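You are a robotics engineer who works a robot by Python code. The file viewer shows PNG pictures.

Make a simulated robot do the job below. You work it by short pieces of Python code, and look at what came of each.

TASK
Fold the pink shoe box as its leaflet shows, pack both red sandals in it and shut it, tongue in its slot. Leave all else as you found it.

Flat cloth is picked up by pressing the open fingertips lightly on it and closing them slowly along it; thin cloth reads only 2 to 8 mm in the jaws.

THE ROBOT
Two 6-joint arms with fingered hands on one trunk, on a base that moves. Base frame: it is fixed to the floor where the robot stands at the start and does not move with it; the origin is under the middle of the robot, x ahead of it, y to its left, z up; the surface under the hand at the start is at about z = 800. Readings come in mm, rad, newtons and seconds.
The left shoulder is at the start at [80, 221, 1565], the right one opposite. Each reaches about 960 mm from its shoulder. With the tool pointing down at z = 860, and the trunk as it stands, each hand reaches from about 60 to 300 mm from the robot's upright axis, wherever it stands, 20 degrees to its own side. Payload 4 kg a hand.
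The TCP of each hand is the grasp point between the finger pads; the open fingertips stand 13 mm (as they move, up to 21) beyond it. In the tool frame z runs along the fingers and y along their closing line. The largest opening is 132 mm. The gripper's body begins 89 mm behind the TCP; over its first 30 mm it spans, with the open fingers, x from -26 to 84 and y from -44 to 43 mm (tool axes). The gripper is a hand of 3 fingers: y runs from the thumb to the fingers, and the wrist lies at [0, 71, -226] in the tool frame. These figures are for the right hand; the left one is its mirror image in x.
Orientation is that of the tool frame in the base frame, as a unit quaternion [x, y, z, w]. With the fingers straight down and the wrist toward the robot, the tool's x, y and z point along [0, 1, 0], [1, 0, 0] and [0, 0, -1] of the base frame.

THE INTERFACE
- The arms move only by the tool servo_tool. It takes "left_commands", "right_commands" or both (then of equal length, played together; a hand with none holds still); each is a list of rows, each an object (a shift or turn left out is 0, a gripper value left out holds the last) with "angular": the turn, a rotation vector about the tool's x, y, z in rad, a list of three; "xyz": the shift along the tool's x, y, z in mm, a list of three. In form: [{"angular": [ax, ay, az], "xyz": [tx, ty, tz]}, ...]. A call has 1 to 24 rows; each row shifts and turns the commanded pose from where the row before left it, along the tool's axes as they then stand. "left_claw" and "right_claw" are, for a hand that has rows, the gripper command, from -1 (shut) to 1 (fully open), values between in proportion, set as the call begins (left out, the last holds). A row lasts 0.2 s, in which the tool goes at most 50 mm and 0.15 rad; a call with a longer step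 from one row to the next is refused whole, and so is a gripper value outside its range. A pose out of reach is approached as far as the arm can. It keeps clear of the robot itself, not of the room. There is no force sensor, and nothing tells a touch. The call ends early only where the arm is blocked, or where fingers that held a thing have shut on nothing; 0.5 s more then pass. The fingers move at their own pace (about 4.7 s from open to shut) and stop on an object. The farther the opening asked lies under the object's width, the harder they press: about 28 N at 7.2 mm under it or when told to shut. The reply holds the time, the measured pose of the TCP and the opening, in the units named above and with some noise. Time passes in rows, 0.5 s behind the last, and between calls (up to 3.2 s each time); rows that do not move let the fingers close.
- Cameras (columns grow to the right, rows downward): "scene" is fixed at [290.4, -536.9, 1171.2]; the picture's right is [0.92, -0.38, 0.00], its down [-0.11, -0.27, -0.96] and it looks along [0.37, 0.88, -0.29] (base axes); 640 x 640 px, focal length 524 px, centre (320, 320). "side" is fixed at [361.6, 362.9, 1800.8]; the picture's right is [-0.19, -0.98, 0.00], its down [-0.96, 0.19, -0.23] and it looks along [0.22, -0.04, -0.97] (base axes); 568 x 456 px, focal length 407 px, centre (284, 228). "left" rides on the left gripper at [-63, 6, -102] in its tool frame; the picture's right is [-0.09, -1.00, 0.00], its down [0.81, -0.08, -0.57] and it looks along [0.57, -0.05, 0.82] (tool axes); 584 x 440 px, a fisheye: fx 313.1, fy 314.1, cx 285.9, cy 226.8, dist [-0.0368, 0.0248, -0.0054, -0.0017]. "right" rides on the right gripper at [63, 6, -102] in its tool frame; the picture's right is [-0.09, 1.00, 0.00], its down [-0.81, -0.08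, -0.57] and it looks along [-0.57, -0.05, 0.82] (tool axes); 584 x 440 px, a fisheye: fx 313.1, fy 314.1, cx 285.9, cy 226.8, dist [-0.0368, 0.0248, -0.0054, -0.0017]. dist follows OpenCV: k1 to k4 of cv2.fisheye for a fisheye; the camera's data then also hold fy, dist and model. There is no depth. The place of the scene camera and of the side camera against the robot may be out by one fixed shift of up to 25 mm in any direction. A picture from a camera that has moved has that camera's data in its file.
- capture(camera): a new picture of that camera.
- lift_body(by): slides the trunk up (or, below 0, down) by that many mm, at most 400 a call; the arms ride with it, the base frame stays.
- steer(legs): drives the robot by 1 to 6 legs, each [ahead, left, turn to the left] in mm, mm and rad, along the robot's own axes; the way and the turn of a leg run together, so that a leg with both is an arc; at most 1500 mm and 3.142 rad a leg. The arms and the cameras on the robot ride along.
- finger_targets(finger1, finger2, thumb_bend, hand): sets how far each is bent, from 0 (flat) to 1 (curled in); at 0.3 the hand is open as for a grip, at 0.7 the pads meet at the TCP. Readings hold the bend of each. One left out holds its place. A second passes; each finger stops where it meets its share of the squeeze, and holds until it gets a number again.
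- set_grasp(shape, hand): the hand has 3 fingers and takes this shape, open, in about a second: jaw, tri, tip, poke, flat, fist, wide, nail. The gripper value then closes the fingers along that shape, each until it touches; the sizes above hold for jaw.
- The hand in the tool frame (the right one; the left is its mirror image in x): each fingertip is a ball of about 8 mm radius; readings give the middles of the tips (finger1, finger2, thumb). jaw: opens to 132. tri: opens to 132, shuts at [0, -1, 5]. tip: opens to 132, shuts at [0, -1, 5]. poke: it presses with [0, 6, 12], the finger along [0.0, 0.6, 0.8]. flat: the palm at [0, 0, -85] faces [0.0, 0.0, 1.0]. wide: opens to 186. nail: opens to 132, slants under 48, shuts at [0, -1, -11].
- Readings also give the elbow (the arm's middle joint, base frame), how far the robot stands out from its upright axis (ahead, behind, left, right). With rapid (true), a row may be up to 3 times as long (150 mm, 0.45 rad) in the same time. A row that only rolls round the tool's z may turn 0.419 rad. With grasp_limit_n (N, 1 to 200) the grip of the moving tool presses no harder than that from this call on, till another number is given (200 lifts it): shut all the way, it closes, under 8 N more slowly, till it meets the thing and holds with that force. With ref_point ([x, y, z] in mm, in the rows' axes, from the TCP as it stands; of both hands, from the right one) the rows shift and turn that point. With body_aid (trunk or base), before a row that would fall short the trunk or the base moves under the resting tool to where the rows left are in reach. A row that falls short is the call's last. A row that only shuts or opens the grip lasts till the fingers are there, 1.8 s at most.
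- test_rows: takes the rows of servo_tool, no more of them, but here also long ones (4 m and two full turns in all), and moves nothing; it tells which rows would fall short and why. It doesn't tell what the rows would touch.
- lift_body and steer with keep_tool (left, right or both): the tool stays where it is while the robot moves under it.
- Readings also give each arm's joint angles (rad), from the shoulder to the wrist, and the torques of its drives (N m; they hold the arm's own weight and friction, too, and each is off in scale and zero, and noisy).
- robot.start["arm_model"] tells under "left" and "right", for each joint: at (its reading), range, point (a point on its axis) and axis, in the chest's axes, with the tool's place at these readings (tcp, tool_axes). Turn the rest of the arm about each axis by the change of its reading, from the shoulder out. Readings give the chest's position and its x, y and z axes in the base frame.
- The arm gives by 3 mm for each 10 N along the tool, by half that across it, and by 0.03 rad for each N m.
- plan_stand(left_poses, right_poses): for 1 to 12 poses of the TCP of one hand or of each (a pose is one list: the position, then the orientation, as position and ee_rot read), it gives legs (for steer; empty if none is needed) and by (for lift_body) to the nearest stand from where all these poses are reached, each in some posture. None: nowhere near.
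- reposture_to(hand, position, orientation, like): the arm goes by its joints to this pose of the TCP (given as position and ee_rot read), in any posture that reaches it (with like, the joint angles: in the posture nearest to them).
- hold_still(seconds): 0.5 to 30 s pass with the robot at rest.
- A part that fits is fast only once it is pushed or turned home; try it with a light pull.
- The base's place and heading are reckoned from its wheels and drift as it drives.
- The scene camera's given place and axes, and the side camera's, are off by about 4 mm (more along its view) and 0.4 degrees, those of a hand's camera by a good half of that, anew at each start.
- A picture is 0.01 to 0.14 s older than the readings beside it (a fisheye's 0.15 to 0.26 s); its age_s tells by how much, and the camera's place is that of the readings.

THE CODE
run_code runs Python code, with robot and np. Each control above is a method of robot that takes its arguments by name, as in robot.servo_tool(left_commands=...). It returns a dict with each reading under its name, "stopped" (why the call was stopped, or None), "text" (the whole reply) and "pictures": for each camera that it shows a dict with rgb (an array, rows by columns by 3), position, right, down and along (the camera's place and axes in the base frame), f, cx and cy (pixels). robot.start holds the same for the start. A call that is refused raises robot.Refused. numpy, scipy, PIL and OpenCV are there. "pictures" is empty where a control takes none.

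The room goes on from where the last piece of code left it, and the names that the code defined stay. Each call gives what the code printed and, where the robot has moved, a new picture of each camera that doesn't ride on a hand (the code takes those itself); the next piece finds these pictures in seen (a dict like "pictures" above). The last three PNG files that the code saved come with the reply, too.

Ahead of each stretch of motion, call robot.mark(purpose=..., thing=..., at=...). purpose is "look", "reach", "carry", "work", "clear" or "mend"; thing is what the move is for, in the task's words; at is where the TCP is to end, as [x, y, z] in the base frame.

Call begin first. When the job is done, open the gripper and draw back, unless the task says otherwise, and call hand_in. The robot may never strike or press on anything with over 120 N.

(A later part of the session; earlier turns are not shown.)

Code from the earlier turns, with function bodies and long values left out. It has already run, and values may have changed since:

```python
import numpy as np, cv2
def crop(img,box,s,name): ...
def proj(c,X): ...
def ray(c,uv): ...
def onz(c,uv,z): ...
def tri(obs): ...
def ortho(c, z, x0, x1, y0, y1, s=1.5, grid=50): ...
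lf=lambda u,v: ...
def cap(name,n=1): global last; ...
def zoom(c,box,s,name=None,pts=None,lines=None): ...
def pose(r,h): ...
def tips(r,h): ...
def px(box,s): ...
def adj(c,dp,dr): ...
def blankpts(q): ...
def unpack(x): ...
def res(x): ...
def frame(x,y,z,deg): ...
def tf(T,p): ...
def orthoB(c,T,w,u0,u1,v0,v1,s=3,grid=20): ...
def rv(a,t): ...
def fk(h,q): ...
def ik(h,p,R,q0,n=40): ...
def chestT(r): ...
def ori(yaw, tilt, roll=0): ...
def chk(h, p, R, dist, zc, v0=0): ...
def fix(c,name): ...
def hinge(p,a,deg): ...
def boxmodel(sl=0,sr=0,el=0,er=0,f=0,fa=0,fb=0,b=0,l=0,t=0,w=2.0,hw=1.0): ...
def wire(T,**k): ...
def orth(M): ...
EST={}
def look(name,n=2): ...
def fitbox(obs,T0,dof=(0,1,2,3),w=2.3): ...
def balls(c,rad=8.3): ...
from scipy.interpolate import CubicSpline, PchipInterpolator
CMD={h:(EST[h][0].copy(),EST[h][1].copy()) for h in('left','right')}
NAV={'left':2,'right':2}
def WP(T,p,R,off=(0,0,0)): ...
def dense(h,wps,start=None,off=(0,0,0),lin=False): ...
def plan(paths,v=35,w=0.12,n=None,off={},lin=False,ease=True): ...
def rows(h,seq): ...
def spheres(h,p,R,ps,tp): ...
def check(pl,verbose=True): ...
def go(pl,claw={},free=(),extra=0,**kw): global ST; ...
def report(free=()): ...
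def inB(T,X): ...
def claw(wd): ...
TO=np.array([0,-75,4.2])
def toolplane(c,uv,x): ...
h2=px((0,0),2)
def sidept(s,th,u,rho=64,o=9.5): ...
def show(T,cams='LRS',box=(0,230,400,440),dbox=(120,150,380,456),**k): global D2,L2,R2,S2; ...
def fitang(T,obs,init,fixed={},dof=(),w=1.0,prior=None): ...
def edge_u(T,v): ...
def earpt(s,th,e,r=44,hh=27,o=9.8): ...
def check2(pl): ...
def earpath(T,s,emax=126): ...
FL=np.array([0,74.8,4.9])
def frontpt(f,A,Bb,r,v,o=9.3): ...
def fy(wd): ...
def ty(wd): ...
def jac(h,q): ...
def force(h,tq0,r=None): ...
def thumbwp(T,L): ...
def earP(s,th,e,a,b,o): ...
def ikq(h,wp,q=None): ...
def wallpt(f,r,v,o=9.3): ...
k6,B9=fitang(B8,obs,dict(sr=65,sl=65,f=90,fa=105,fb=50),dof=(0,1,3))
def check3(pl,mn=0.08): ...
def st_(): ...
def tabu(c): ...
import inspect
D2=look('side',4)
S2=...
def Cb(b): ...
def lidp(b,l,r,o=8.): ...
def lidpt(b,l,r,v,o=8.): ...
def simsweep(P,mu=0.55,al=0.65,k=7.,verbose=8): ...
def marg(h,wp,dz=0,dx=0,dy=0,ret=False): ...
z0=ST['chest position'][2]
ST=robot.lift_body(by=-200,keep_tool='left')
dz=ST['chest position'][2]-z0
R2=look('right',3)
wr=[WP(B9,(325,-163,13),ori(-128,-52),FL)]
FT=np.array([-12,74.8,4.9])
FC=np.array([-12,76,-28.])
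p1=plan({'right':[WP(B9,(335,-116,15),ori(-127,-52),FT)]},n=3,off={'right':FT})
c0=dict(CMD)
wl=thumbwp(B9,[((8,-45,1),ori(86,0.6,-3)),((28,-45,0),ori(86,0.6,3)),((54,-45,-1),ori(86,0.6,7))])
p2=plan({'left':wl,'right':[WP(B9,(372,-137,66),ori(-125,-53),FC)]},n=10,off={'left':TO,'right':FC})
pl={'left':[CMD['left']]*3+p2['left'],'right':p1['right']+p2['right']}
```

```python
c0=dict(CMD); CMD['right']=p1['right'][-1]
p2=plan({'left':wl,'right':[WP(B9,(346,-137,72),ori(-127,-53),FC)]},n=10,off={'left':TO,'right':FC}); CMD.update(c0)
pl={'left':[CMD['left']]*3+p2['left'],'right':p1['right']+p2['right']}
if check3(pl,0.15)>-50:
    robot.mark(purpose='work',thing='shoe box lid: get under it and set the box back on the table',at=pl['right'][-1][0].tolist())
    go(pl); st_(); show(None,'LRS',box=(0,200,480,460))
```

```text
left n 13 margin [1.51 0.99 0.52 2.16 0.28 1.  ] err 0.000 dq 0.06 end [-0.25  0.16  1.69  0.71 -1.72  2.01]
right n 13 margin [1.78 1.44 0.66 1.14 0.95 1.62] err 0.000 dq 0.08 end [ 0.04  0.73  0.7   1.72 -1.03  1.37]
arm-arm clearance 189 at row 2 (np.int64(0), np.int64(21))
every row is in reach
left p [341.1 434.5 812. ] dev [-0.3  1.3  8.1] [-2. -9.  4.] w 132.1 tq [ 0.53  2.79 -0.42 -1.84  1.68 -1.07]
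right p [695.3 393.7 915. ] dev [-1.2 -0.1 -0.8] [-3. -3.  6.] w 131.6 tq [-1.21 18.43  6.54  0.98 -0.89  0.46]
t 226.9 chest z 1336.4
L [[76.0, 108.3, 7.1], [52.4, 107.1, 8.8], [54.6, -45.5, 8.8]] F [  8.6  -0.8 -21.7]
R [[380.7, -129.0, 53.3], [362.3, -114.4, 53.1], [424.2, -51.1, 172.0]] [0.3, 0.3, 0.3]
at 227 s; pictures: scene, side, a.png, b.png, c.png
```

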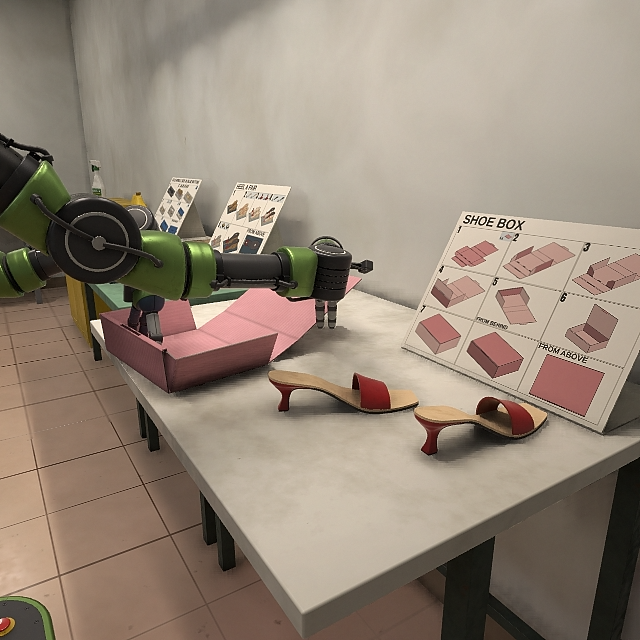

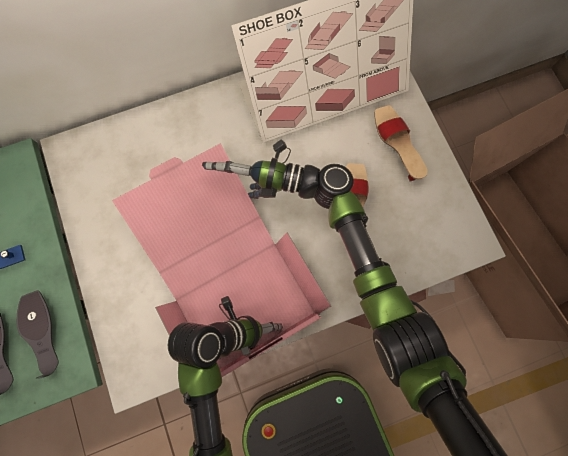

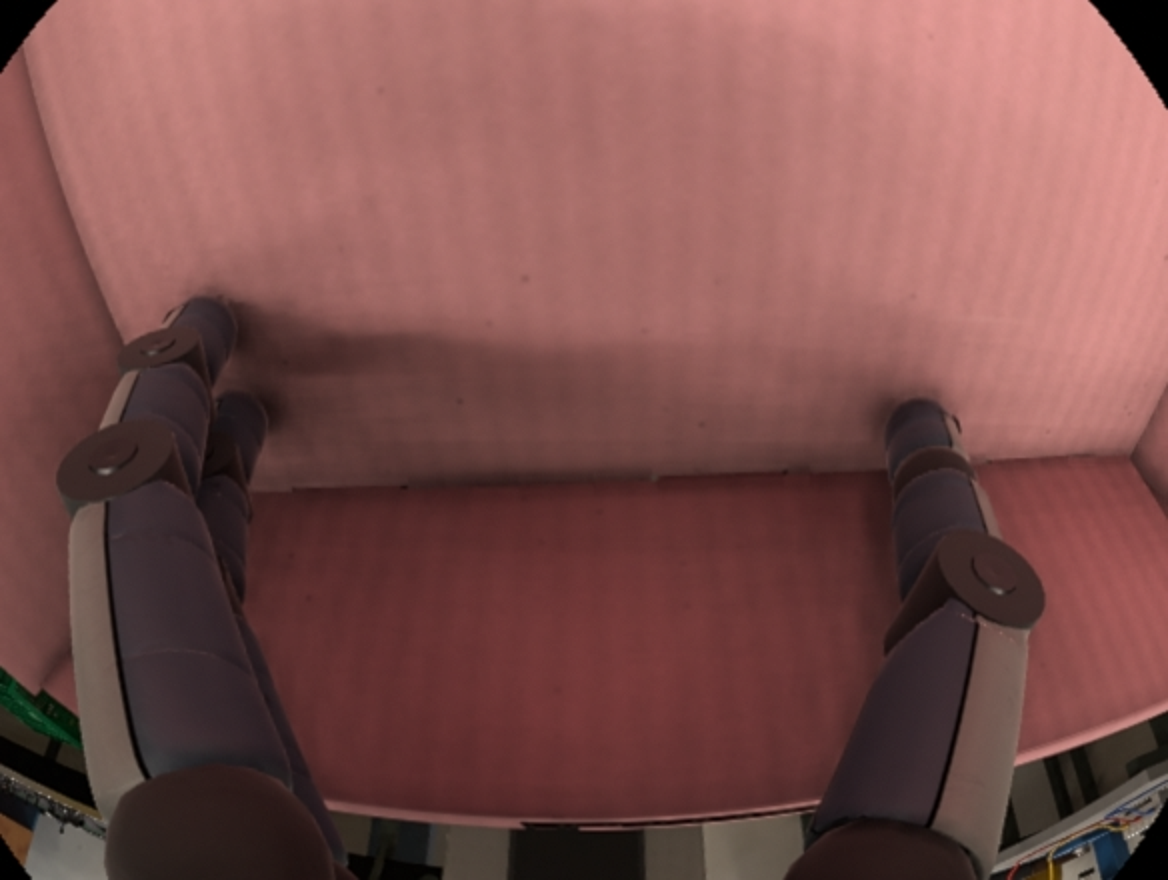

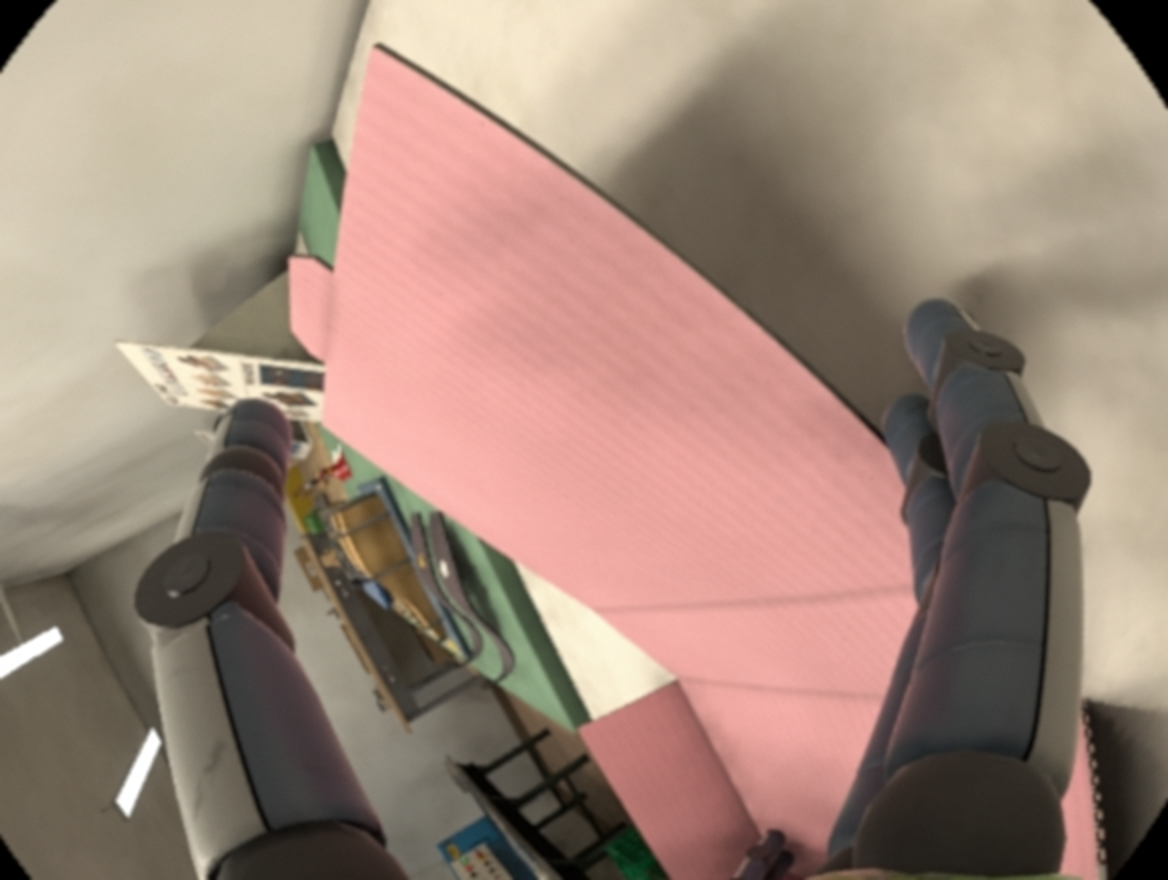

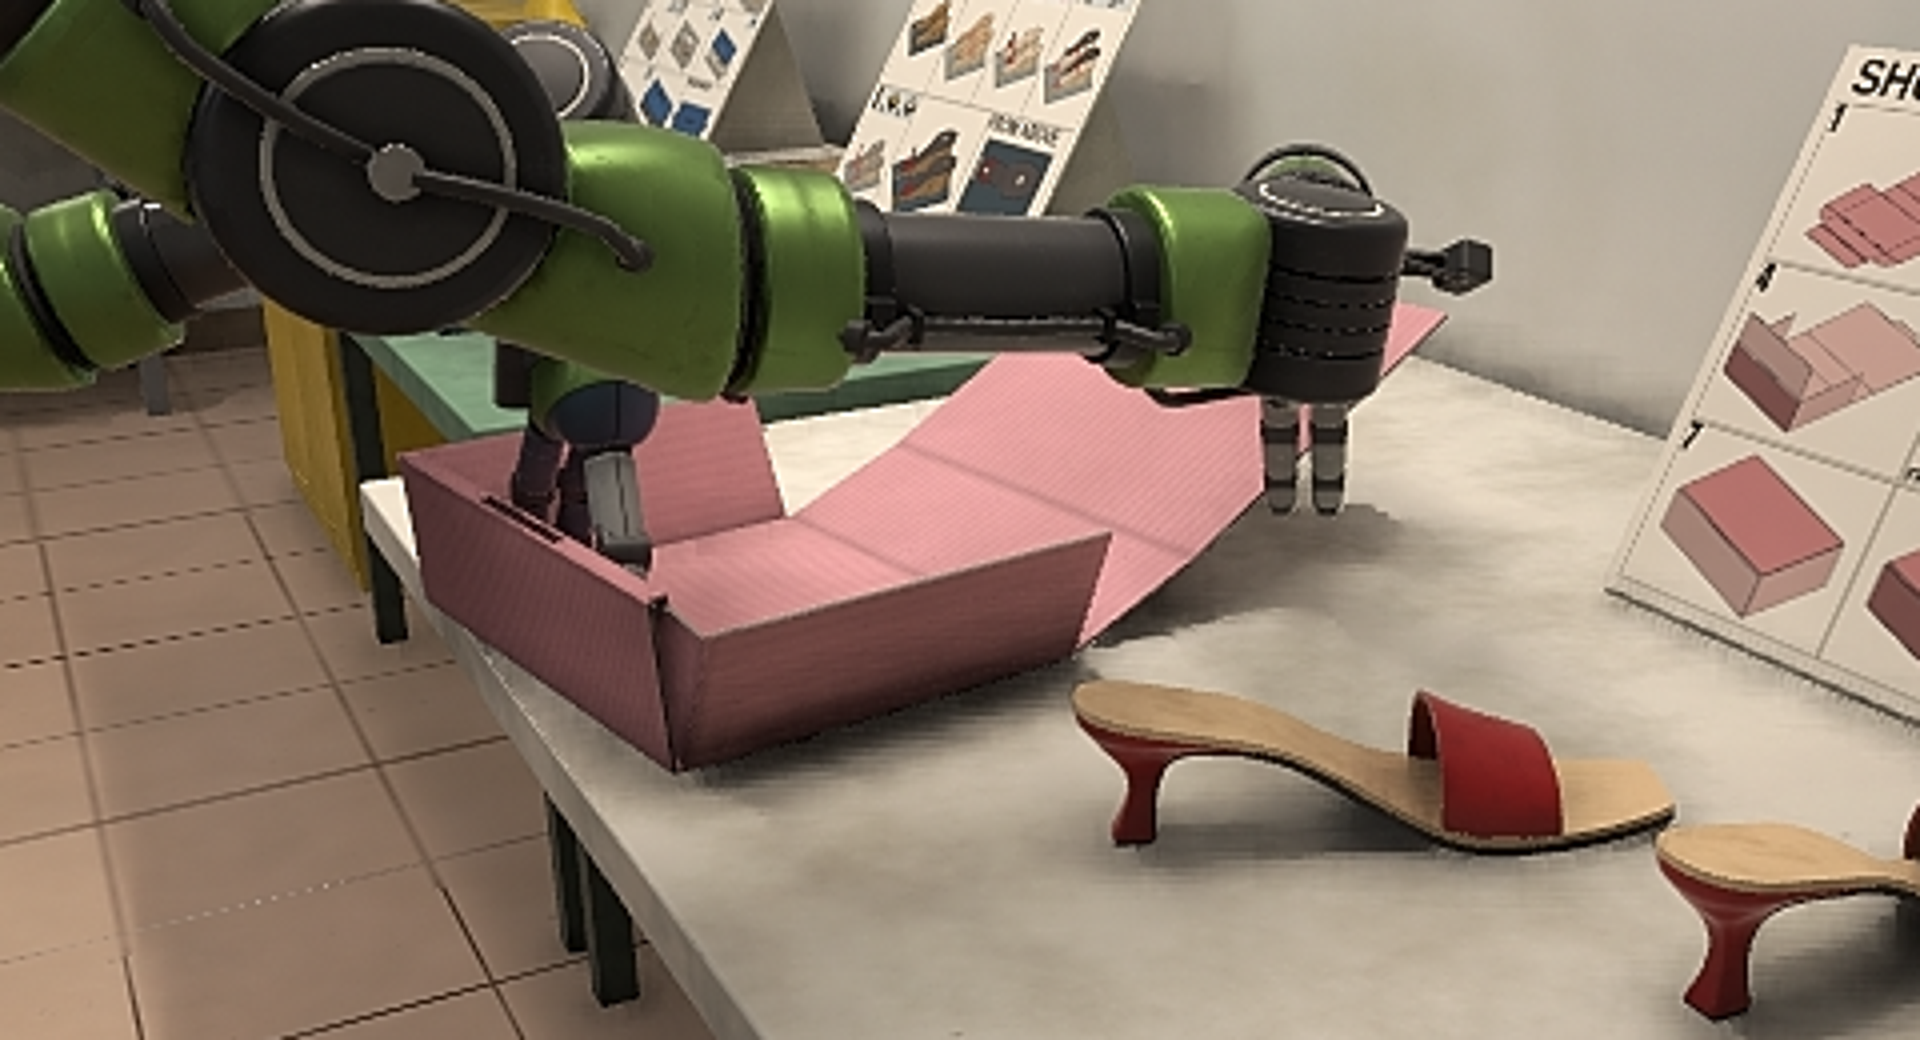

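```python
s6=px((0,200,480,460),4)
obs=[(S2,'lid',3,s6(1449,316)),(S2,'sideR',2,s6(1111,532)),(S2,'sideR',3,s6(709,639)),(S2,'front',0,s6(675,772)),(S2,'front',2,s6(400,458)),
     (R2,'lid',3,h2(376,45)),(R2,'lid',2,h2(322,425)),(R2,'sideL',2,h2(580,727)),(R2,'back',1,h2(677,680)),(S2,'back',1,s6(790,517))]
k,B10=fitang(B9,obs,dict(sl=63,sr=63,f=85,b=18,l=8),dof=(0,1,3),w=1.5)
print(inB(B9,B10[:3,3])); print(inB(B10,tips(ST,'right')).round(1),inB(B10,tips(ST,'left')).round(1),[edge_u(B10,v) for v in(-136,0,136)])
print(lidp(k['b'],k['l'],75))
```

```text
{'sl': 58.5, 'sr': 63.8, 'f': 86.8, 'b': 24.0, 'l': 4.1} [318.6  391.39 800.    18.55] res [ 0.2 -0.4  0.2  0.3 -0.4 -0.1  0.   0.8  0.1  0.4 -0.2  0.1  1.1 -0.1 -0.3 -0.   0.2 -0.5 -0.2  0.3]
[28.12 -5.74  0.  ]
[[ 339.6 -155.4   53.3]
 [ 322.6 -139.2   53.1]
 [ 390.1  -81.9  172. ]] [[ 58.3 109.1   7.1]
 [ 34.7 110.1   8.8]
 [ 22.6 -42.1   8.8]] [np.float64(-36.84184269415806), np.float64(-15.132259799749917), np.float64(6.577323094658226)]
[339.67  60.93]
at 227 s; pictures: none, as the robot has not moved
```

```python
KP=[(30,11,78,-137,-124,-64),(38,19,88,-130,-113,-68),(52,28,97,-120,-101,-64),(66,36,99,-117,-93,-58)]
key=np.array([[322.6,53]]+[lidp(*k_[:3]) for k_ in KP]+[lidp(82,47,97),lidp(74,68,95),lidp(50,110,92),lidp(25,150,88)])
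s=np.r_[0,np.cumsum(np.linalg.norm(np.diff(key,axis=0),axis=1))]; P=PchipInterpolator(s,key)(np.linspace(0,s[-1],160))
print(key.round()); simsweep(P,mu=0.65,al=0.6)
wr=[WP(B10,lidpt(b,l,r,v),ori(y,t),FT) for b,l,r,v,y,t in KP]
pl=plan({'right':wr},n=14,off={'right':FT})
if check3(pl,0.15)>-50:
    robot.mark(purpose='work',thing='shoe box back wall and lid: fold up',at=wr[-1][0].tolist())
    go(pl); st_(); show(None,'RSD',box=(0,150,480,460))
```

```text
[[323.  53.]
 [330.  85.]
 [315. 118.]
 [271. 156.]
 [218. 170.]
 [155. 158.]
 [150. 140.]
 [165.  99.]
 [182.  49.]]
i X b l th r F P/F tip
[[  0.  322.6  53.   22.4   9.1  31.5  56.    1.5   0.1 458.2 145.5]
 [  8.  329.   70.9  26.   11.4  37.4  69.8   1.5  -0.6 443.5 168.5]
 [ 16.  330.   88.3  29.4  14.1  43.5  79.9   1.5  -0.6 426.1 190.5]
 [ 24.  323.1 105.4  34.   16.9  50.9  85.2   1.6  -0.6 401.9 215.2]
 [ 32.  312.9 120.7  38.7  19.6  58.3  88.7   1.7  -0.6 375.1 236.6]
 [ 40.  301.  134.7  43.4  22.   65.4  92.2   1.8  -0.6 347.  254.3]
 [ 48.  286.7 147.2  48.8  23.5  72.3  94.9   1.8  -0.6 317.2 268.8]
 [ 56.  271.3 156.3  53.9  24.8  78.7  96.1   1.9  -0.6 287.7 279.4]
 [ 64.  254.7 162.8  59.2  25.9  85.1  96.2   1.9  -0.6 257.2 286.8]
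 [ 72.  236.7 168.   64.9  27.1  91.9  96.7   2.   -0.6 224.6 291. ]
 [ 80.  218.6 170.3  69.4  30.   99.3  96.8   2.1  -0.3 190.7 290.6]
 [ 88.  198.6 169.3  72.9  35.6 108.5  96.7   2.5   0.2 151.9 283.7]
 [ 96.  177.4 166.4  78.2  39.2 117.4  96.7   2.7   0.3 113.5 272.1]
 [104.  160.5 161.6  82.2  42.8 125.   96.7   2.9   0.3  83.2 258. ]
 [112.  152.2 152.   79.   55.2 134.2  96.7   3.2   0.4  60.6 234.9]
 [120.  151.3 133.   68.4  78.2 146.6  96.7   3.9   0.5  43.9 194.2]
 [128.  157.8 115.9  57.2  96.7 153.9  96.7   4.4   0.5  43.5 163. ]
 [136.  165.3  98.8  46.1 113.  159.1  96.7   4.8   0.5  47.2 135.4]
 [144.  171.3  81.7  36.  127.5 163.5  96.7   5.3   0.6  50.7 109. ]
 [152.  177.2  64.5  27.2 140.4 167.7  94.6   5.7   0.6  53.   83.4]]
[159.  182.3  49.4  22.7 150.6 173.3  89.8   6.4   0.6  52.   56.7] cb,cl 40.55000000000001 108.55860798262353
right n 14 margin [1.77 1.15 0.08 0.91 0.29 1.27] err 0.029 dq 0.37 end [ 0.08  0.75  0.96  1.73 -1.72  1.73]
arm-arm clearance 137 at row 13 (np.int64(2), np.int64(10))
right hand would fall short: row 5, 7 (row 5: the arm is stretched; short by 4.0 mm and 0.035 rad; another posture of the arm reaches the last pose; with body_aid the robot looks for a place from which the rows are in reach)
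at 227 s; pictures: scene, side
```

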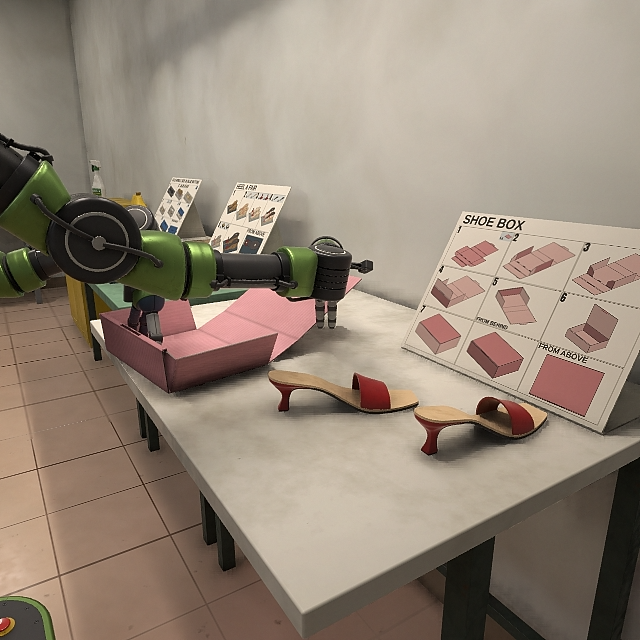

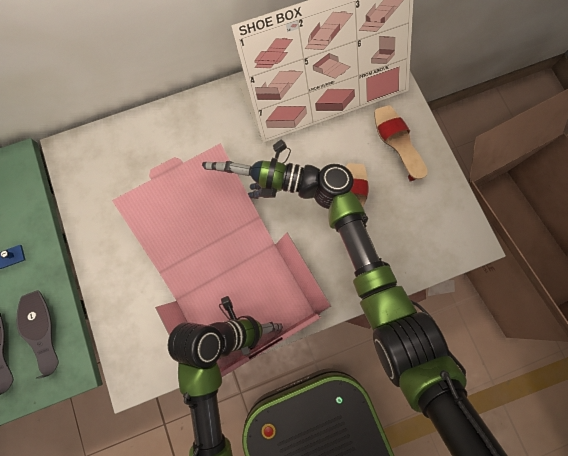

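```python
KP=[(30,11,77,-137.5,-130,-64),(38,19,86,-133,-123,-68),(52,28,96,-123,-110,-64),(66,36,99,-117,-98,-58)]
wr=[WP(B10,lidpt(b,l,r,v),ori(y,t),FT) for b,l,r,v,y,t in KP]
pl=plan({'right':wr},n=14,off={'right':FT})
if check3(pl,0.15)>-50:
    robot.mark(purpose='work',thing='shoe box back wall and lid: fold up',at=wr[-1][0].tolist())
    go(pl); st_(); show(None,'RSD',box=(0,150,480,460))
```

```text
right n 14 margin [1.77 1.41 0.6  0.93 0.38 1.24] err 0.000 dq 0.08 end [ 0.08  0.69  1.07  1.72 -1.63  1.77]
arm-arm clearance 137 at row 13 (np.int64(2), np.int64(10))
every row is in reach
left p [342.2 430.9 813.6] dev [ 0.8 -2.3  9.7] [ 2. -4.  0.] w 131.4 tq [-0.64  1.53 -1.3  -2.14  1.16 -0.68]
right p [ 567.1  384.9 1037.2] dev [-0.5 -1.9  0.9] [ 5. -2. -2.] w 130.9 tq [ 0.12 18.92  6.62  0.84  0.04 -0.05]
t 231.1 chest z 1334.8
L [[77.2, 101.5, 7.7], [52.5, 101.7, 11.0], [54.3, -47.4, 8.2]] F [  6.5   0.1 -23. ]
R [[278.5, -103.8, 172.0], [255.1, -102.8, 171.7], [270.8, -26.4, 298.5]] [0.3, 0.3, 0.3]
at 231 s; pictures: scene, side, a.png, b.png, c.png
```

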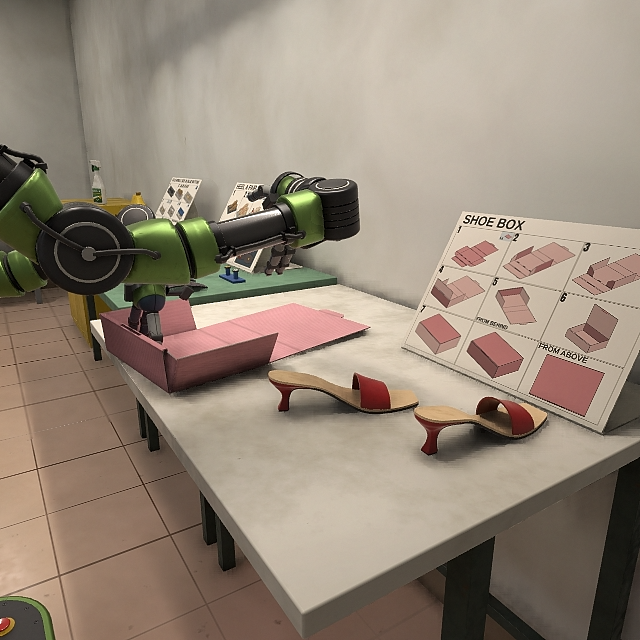

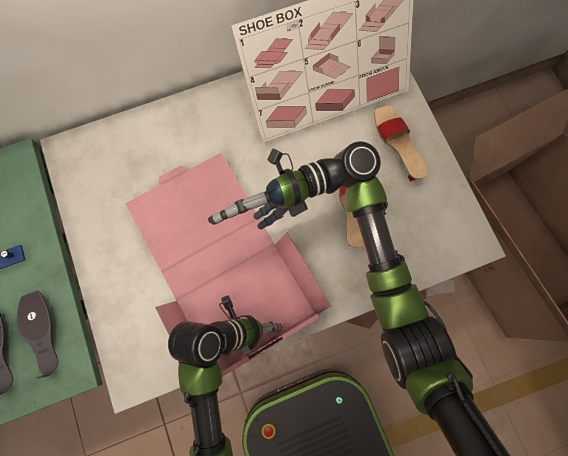

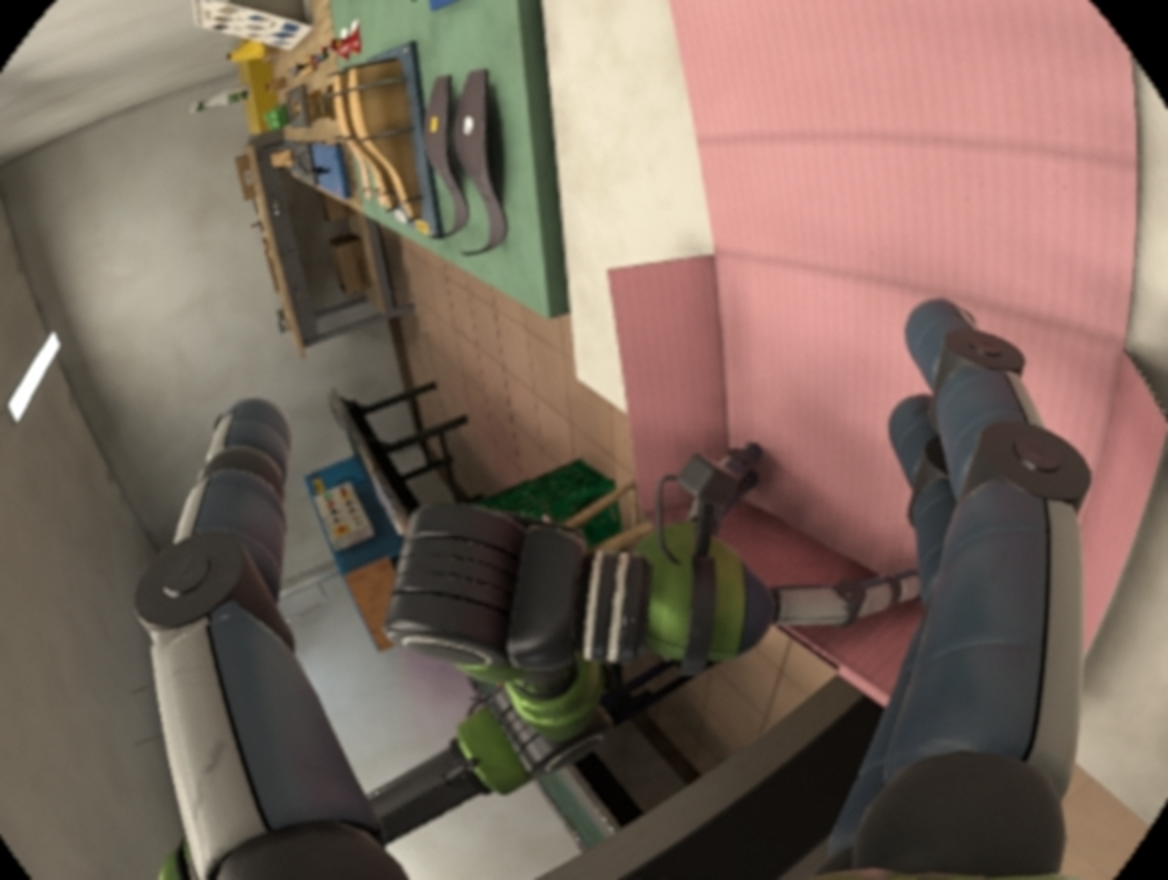

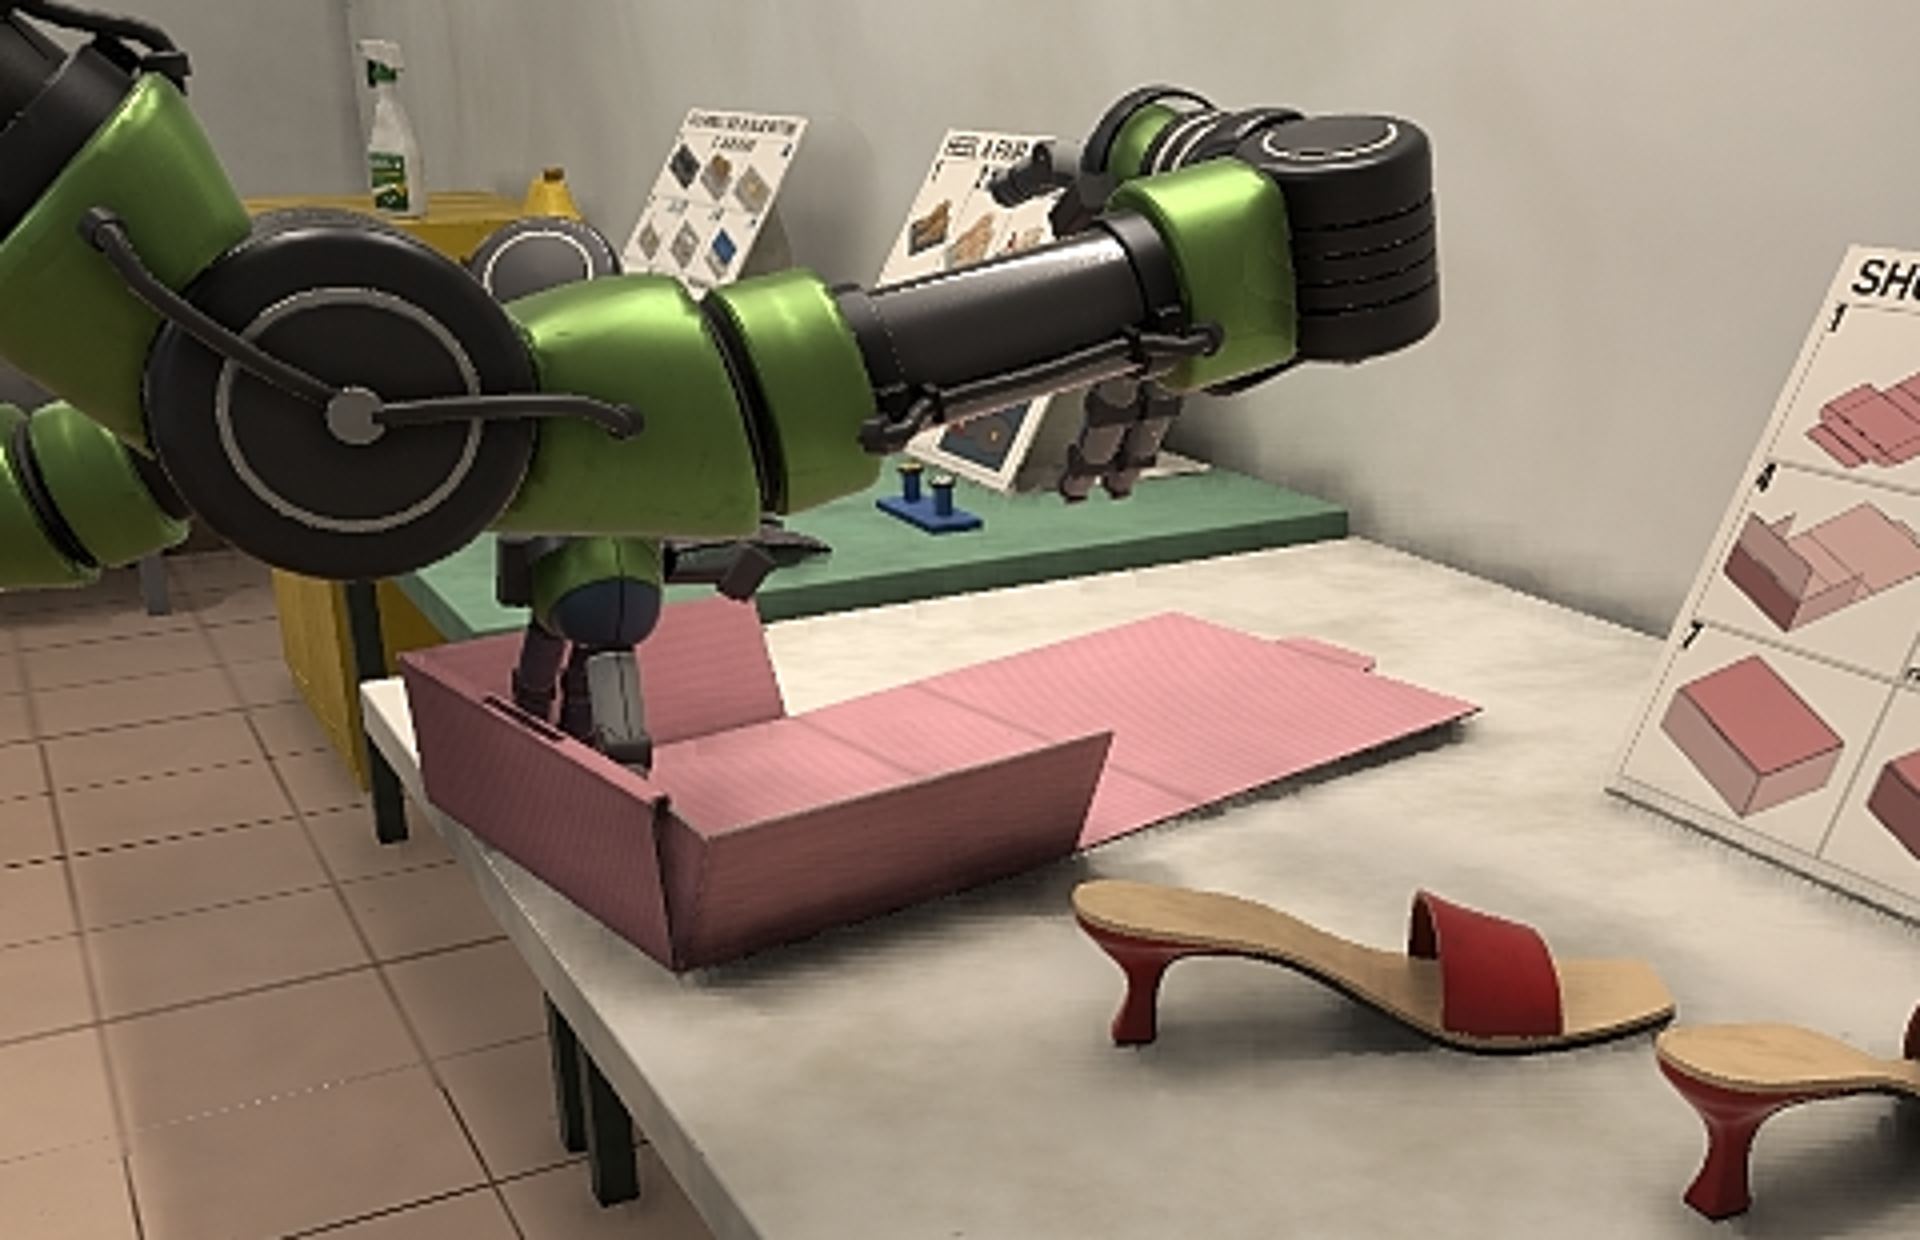

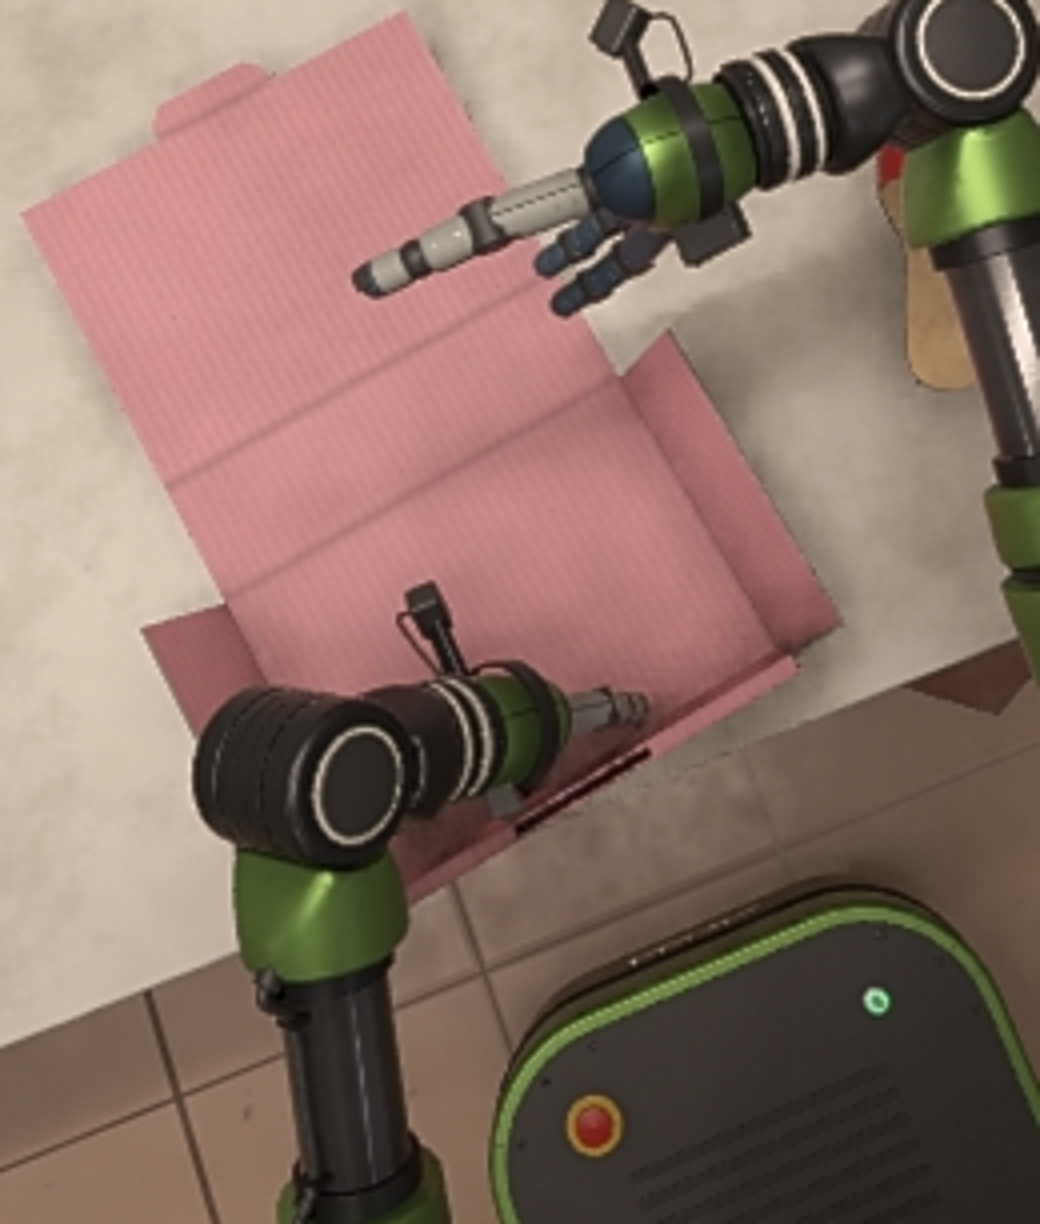

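```python
s7=px((0,150,480,460),4); d4=px((120,150,380,456),4)
obs=[(S2,'lid',3,s7(1485,708)),(S2,'lid',2,s7(1174,612)),(S2,'sideR',2,s7(1113,731)),(S2,'sideR',3,s7(711,838)),(S2,'front',0,s7(677,972)),(S2,'front',2,s7(400,658)),(S2,'sideR',1,s7(1079,848)),
     (D2,'lid',3,d4(404,8)),(D2,'lid',2,d4(21,214)),(D2,'sideL',2,d4(141,630)),(D2,'sideR',2,d4(669,327)),(R2,'sideL',2,h2(609,269))]
k,B11=fitang(B10,obs,dict(sl=63,sr=63,f=85,b=1),fixed=dict(l=0),dof=(0,1,3),w=2)
print(inB(B10,B11[:3,3]))
zoom(S2,(260,310,380,370),12,'a.png',None,wire(B11,**k,w=0)); zoom(S2,(260,310,380,370),12,'b.png')
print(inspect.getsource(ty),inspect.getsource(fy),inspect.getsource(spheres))
```

```text
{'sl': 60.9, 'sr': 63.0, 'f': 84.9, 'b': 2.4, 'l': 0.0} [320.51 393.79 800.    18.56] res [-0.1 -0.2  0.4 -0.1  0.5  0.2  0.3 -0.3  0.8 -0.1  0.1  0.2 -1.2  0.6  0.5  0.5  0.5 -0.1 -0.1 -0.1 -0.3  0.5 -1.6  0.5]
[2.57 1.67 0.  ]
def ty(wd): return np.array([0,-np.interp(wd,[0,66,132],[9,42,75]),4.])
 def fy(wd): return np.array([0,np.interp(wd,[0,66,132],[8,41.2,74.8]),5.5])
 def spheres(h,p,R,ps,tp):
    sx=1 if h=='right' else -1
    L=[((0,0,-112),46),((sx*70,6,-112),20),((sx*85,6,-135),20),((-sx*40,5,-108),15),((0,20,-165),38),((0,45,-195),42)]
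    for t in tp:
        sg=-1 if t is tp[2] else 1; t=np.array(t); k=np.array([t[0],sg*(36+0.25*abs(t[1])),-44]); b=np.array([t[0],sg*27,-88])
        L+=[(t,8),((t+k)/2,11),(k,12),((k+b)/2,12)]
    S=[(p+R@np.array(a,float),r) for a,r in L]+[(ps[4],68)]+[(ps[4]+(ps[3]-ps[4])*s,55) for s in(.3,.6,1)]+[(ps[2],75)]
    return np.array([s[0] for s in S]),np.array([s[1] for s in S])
at 231 s; pictures: a.png, b.png
```

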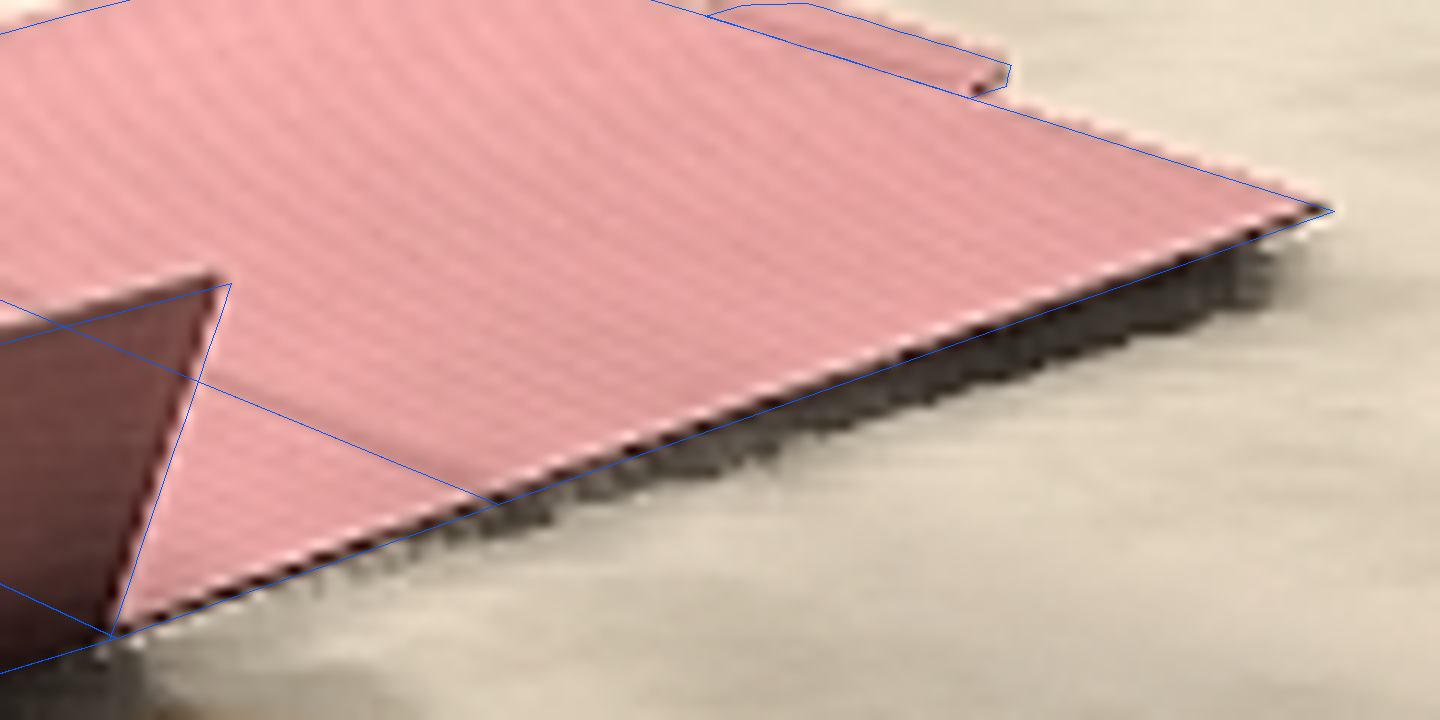

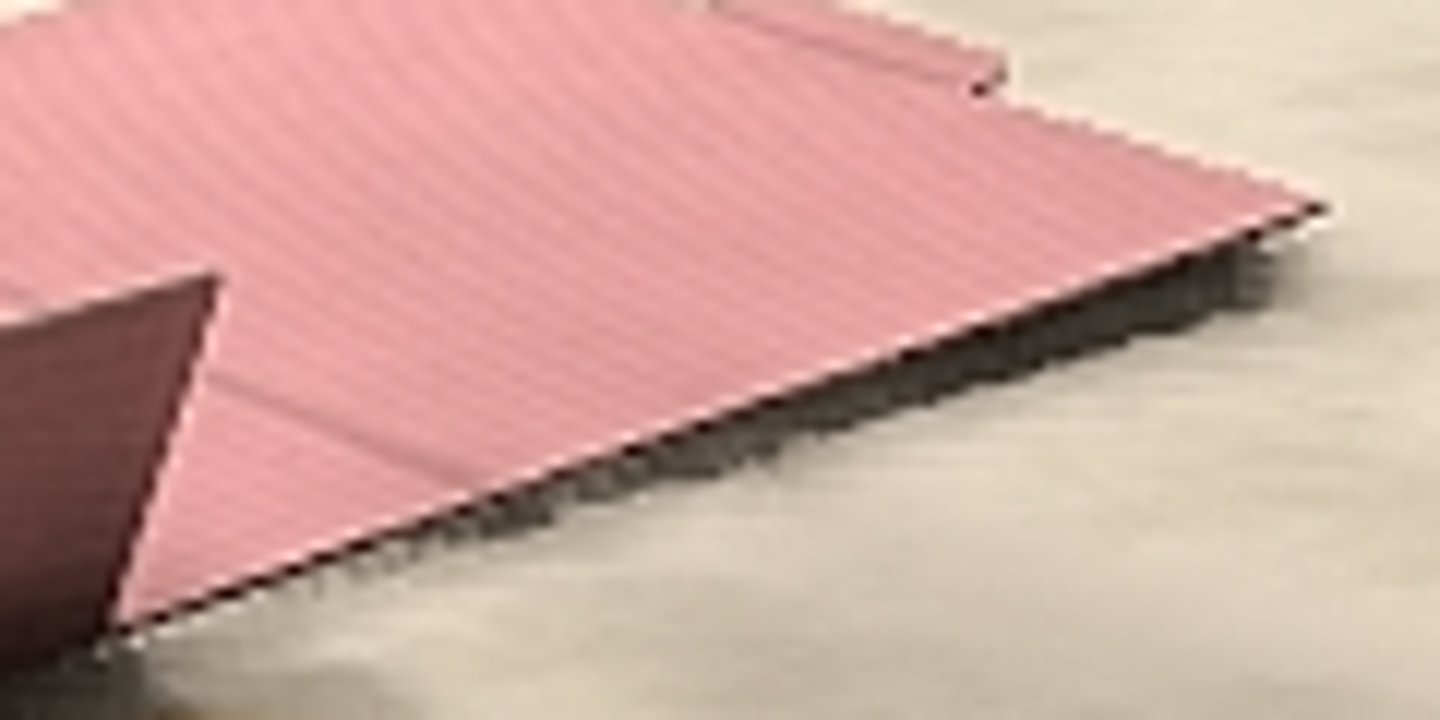

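```python
E0=np.array([242,759,800.]); E1=np.array([407,-227,800.]); ed=(E0-E1)/np.linalg.norm(E0-E1); print(np.degrees(np.arctan2(-ed[0],ed[1])))
def pose4(wp): T=np.eye(4); T[:3,:3]=wp[1]; T[:3,3]=wp[0]; return T
def wp4(T): return (T[:3,3].copy(),T[:3,:3].copy())
pe=tf(B11,[edge_u(B11,0),0,0]); FE=frame(pe[0],pe[1],800,9.5)   # frame on the table edge
Lrel=np.linalg.inv(B11)@pose4(WP(B9,(54,-46,2),ori(86,0.6,0),TO))
def boxat(e,tip=0,yaw=1.5): return FE@hinge([0,0,0],[0,-1,0],tip)@frame(-e,0,0,yaw)
wl=[wp4(boxat(18,0,4)@Lrel),wp4(boxat(38,3)@Lrel),wp4(boxat(43,12)@Lrel)]
Bt=boxat(43)
wr=[WP(Bt,(275,-160,130),ori(-108,-62),FT),WP(Bt,(335,-168,38),ori(-123,-65),FT)]
pl=plan({'left':wl,'right':wr},n=13,off={'left':TO,'right':FT})
print(inB(B9,wr[-1][0]+wr[-1][1]@np.array([0,71,-226.])))
if check3(pl,0.15)>-50:
    robot.mark(purpose='mend',thing='shoe box: rock it again so the lid lifts off the table',at=wl[-1][0].tolist())
    go(pl,free=('right',)); st_(); show(None,'RSD',box=(0,200,480,460))
```

```text
9.500010595625977
[ 188.5  -360.1   139.03]
left n 13 margin [1.5  1.01 0.54 2.16 0.28 1.  ] err 0.000 dq 0.04 end [-0.37 -0.14  2.02  0.6  -1.53  1.8 ]
right n 13 margin [1.64 1.49 0.83 0.97 0.39 1.23] err 0.000 dq 0.09 end [ 0.21  0.54  0.87  1.9  -1.28  1.31]
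arm-arm clearance 144 at row 0 (np.int64(2), np.int64(10))
every row is in reach
left p [286.4 417.5 811.3] dev [0.7 1.3 7. ] [-4. -4.  4.] w 132.0 tq [-1.88 -1.35  0.48  0.09 -0.79  0.29]
right p [642.3 300.6 905.4] dev [-1.5 -0.2 -2.5] [ 4.  3. -0.] w 130.9 tq [ 0.79 16.2   7.22  0.7  -0.42 -0.08]
t 234.9 chest z 1335.9
L [[30.2, 98.2, 11.3], [6.0, 101.6, 6.4], [-10.7, -46.5, 4.2]] F [ -4.2   0.8 -11.4]
R [[316.4, -196.1, 36.4], [297.2, -182.6, 36.3], [343.1, -140.0, 171.3]] [0.3, 0.3, 0.3]
at 235 s; pictures: scene, side, a.png, b.png, c.png
```

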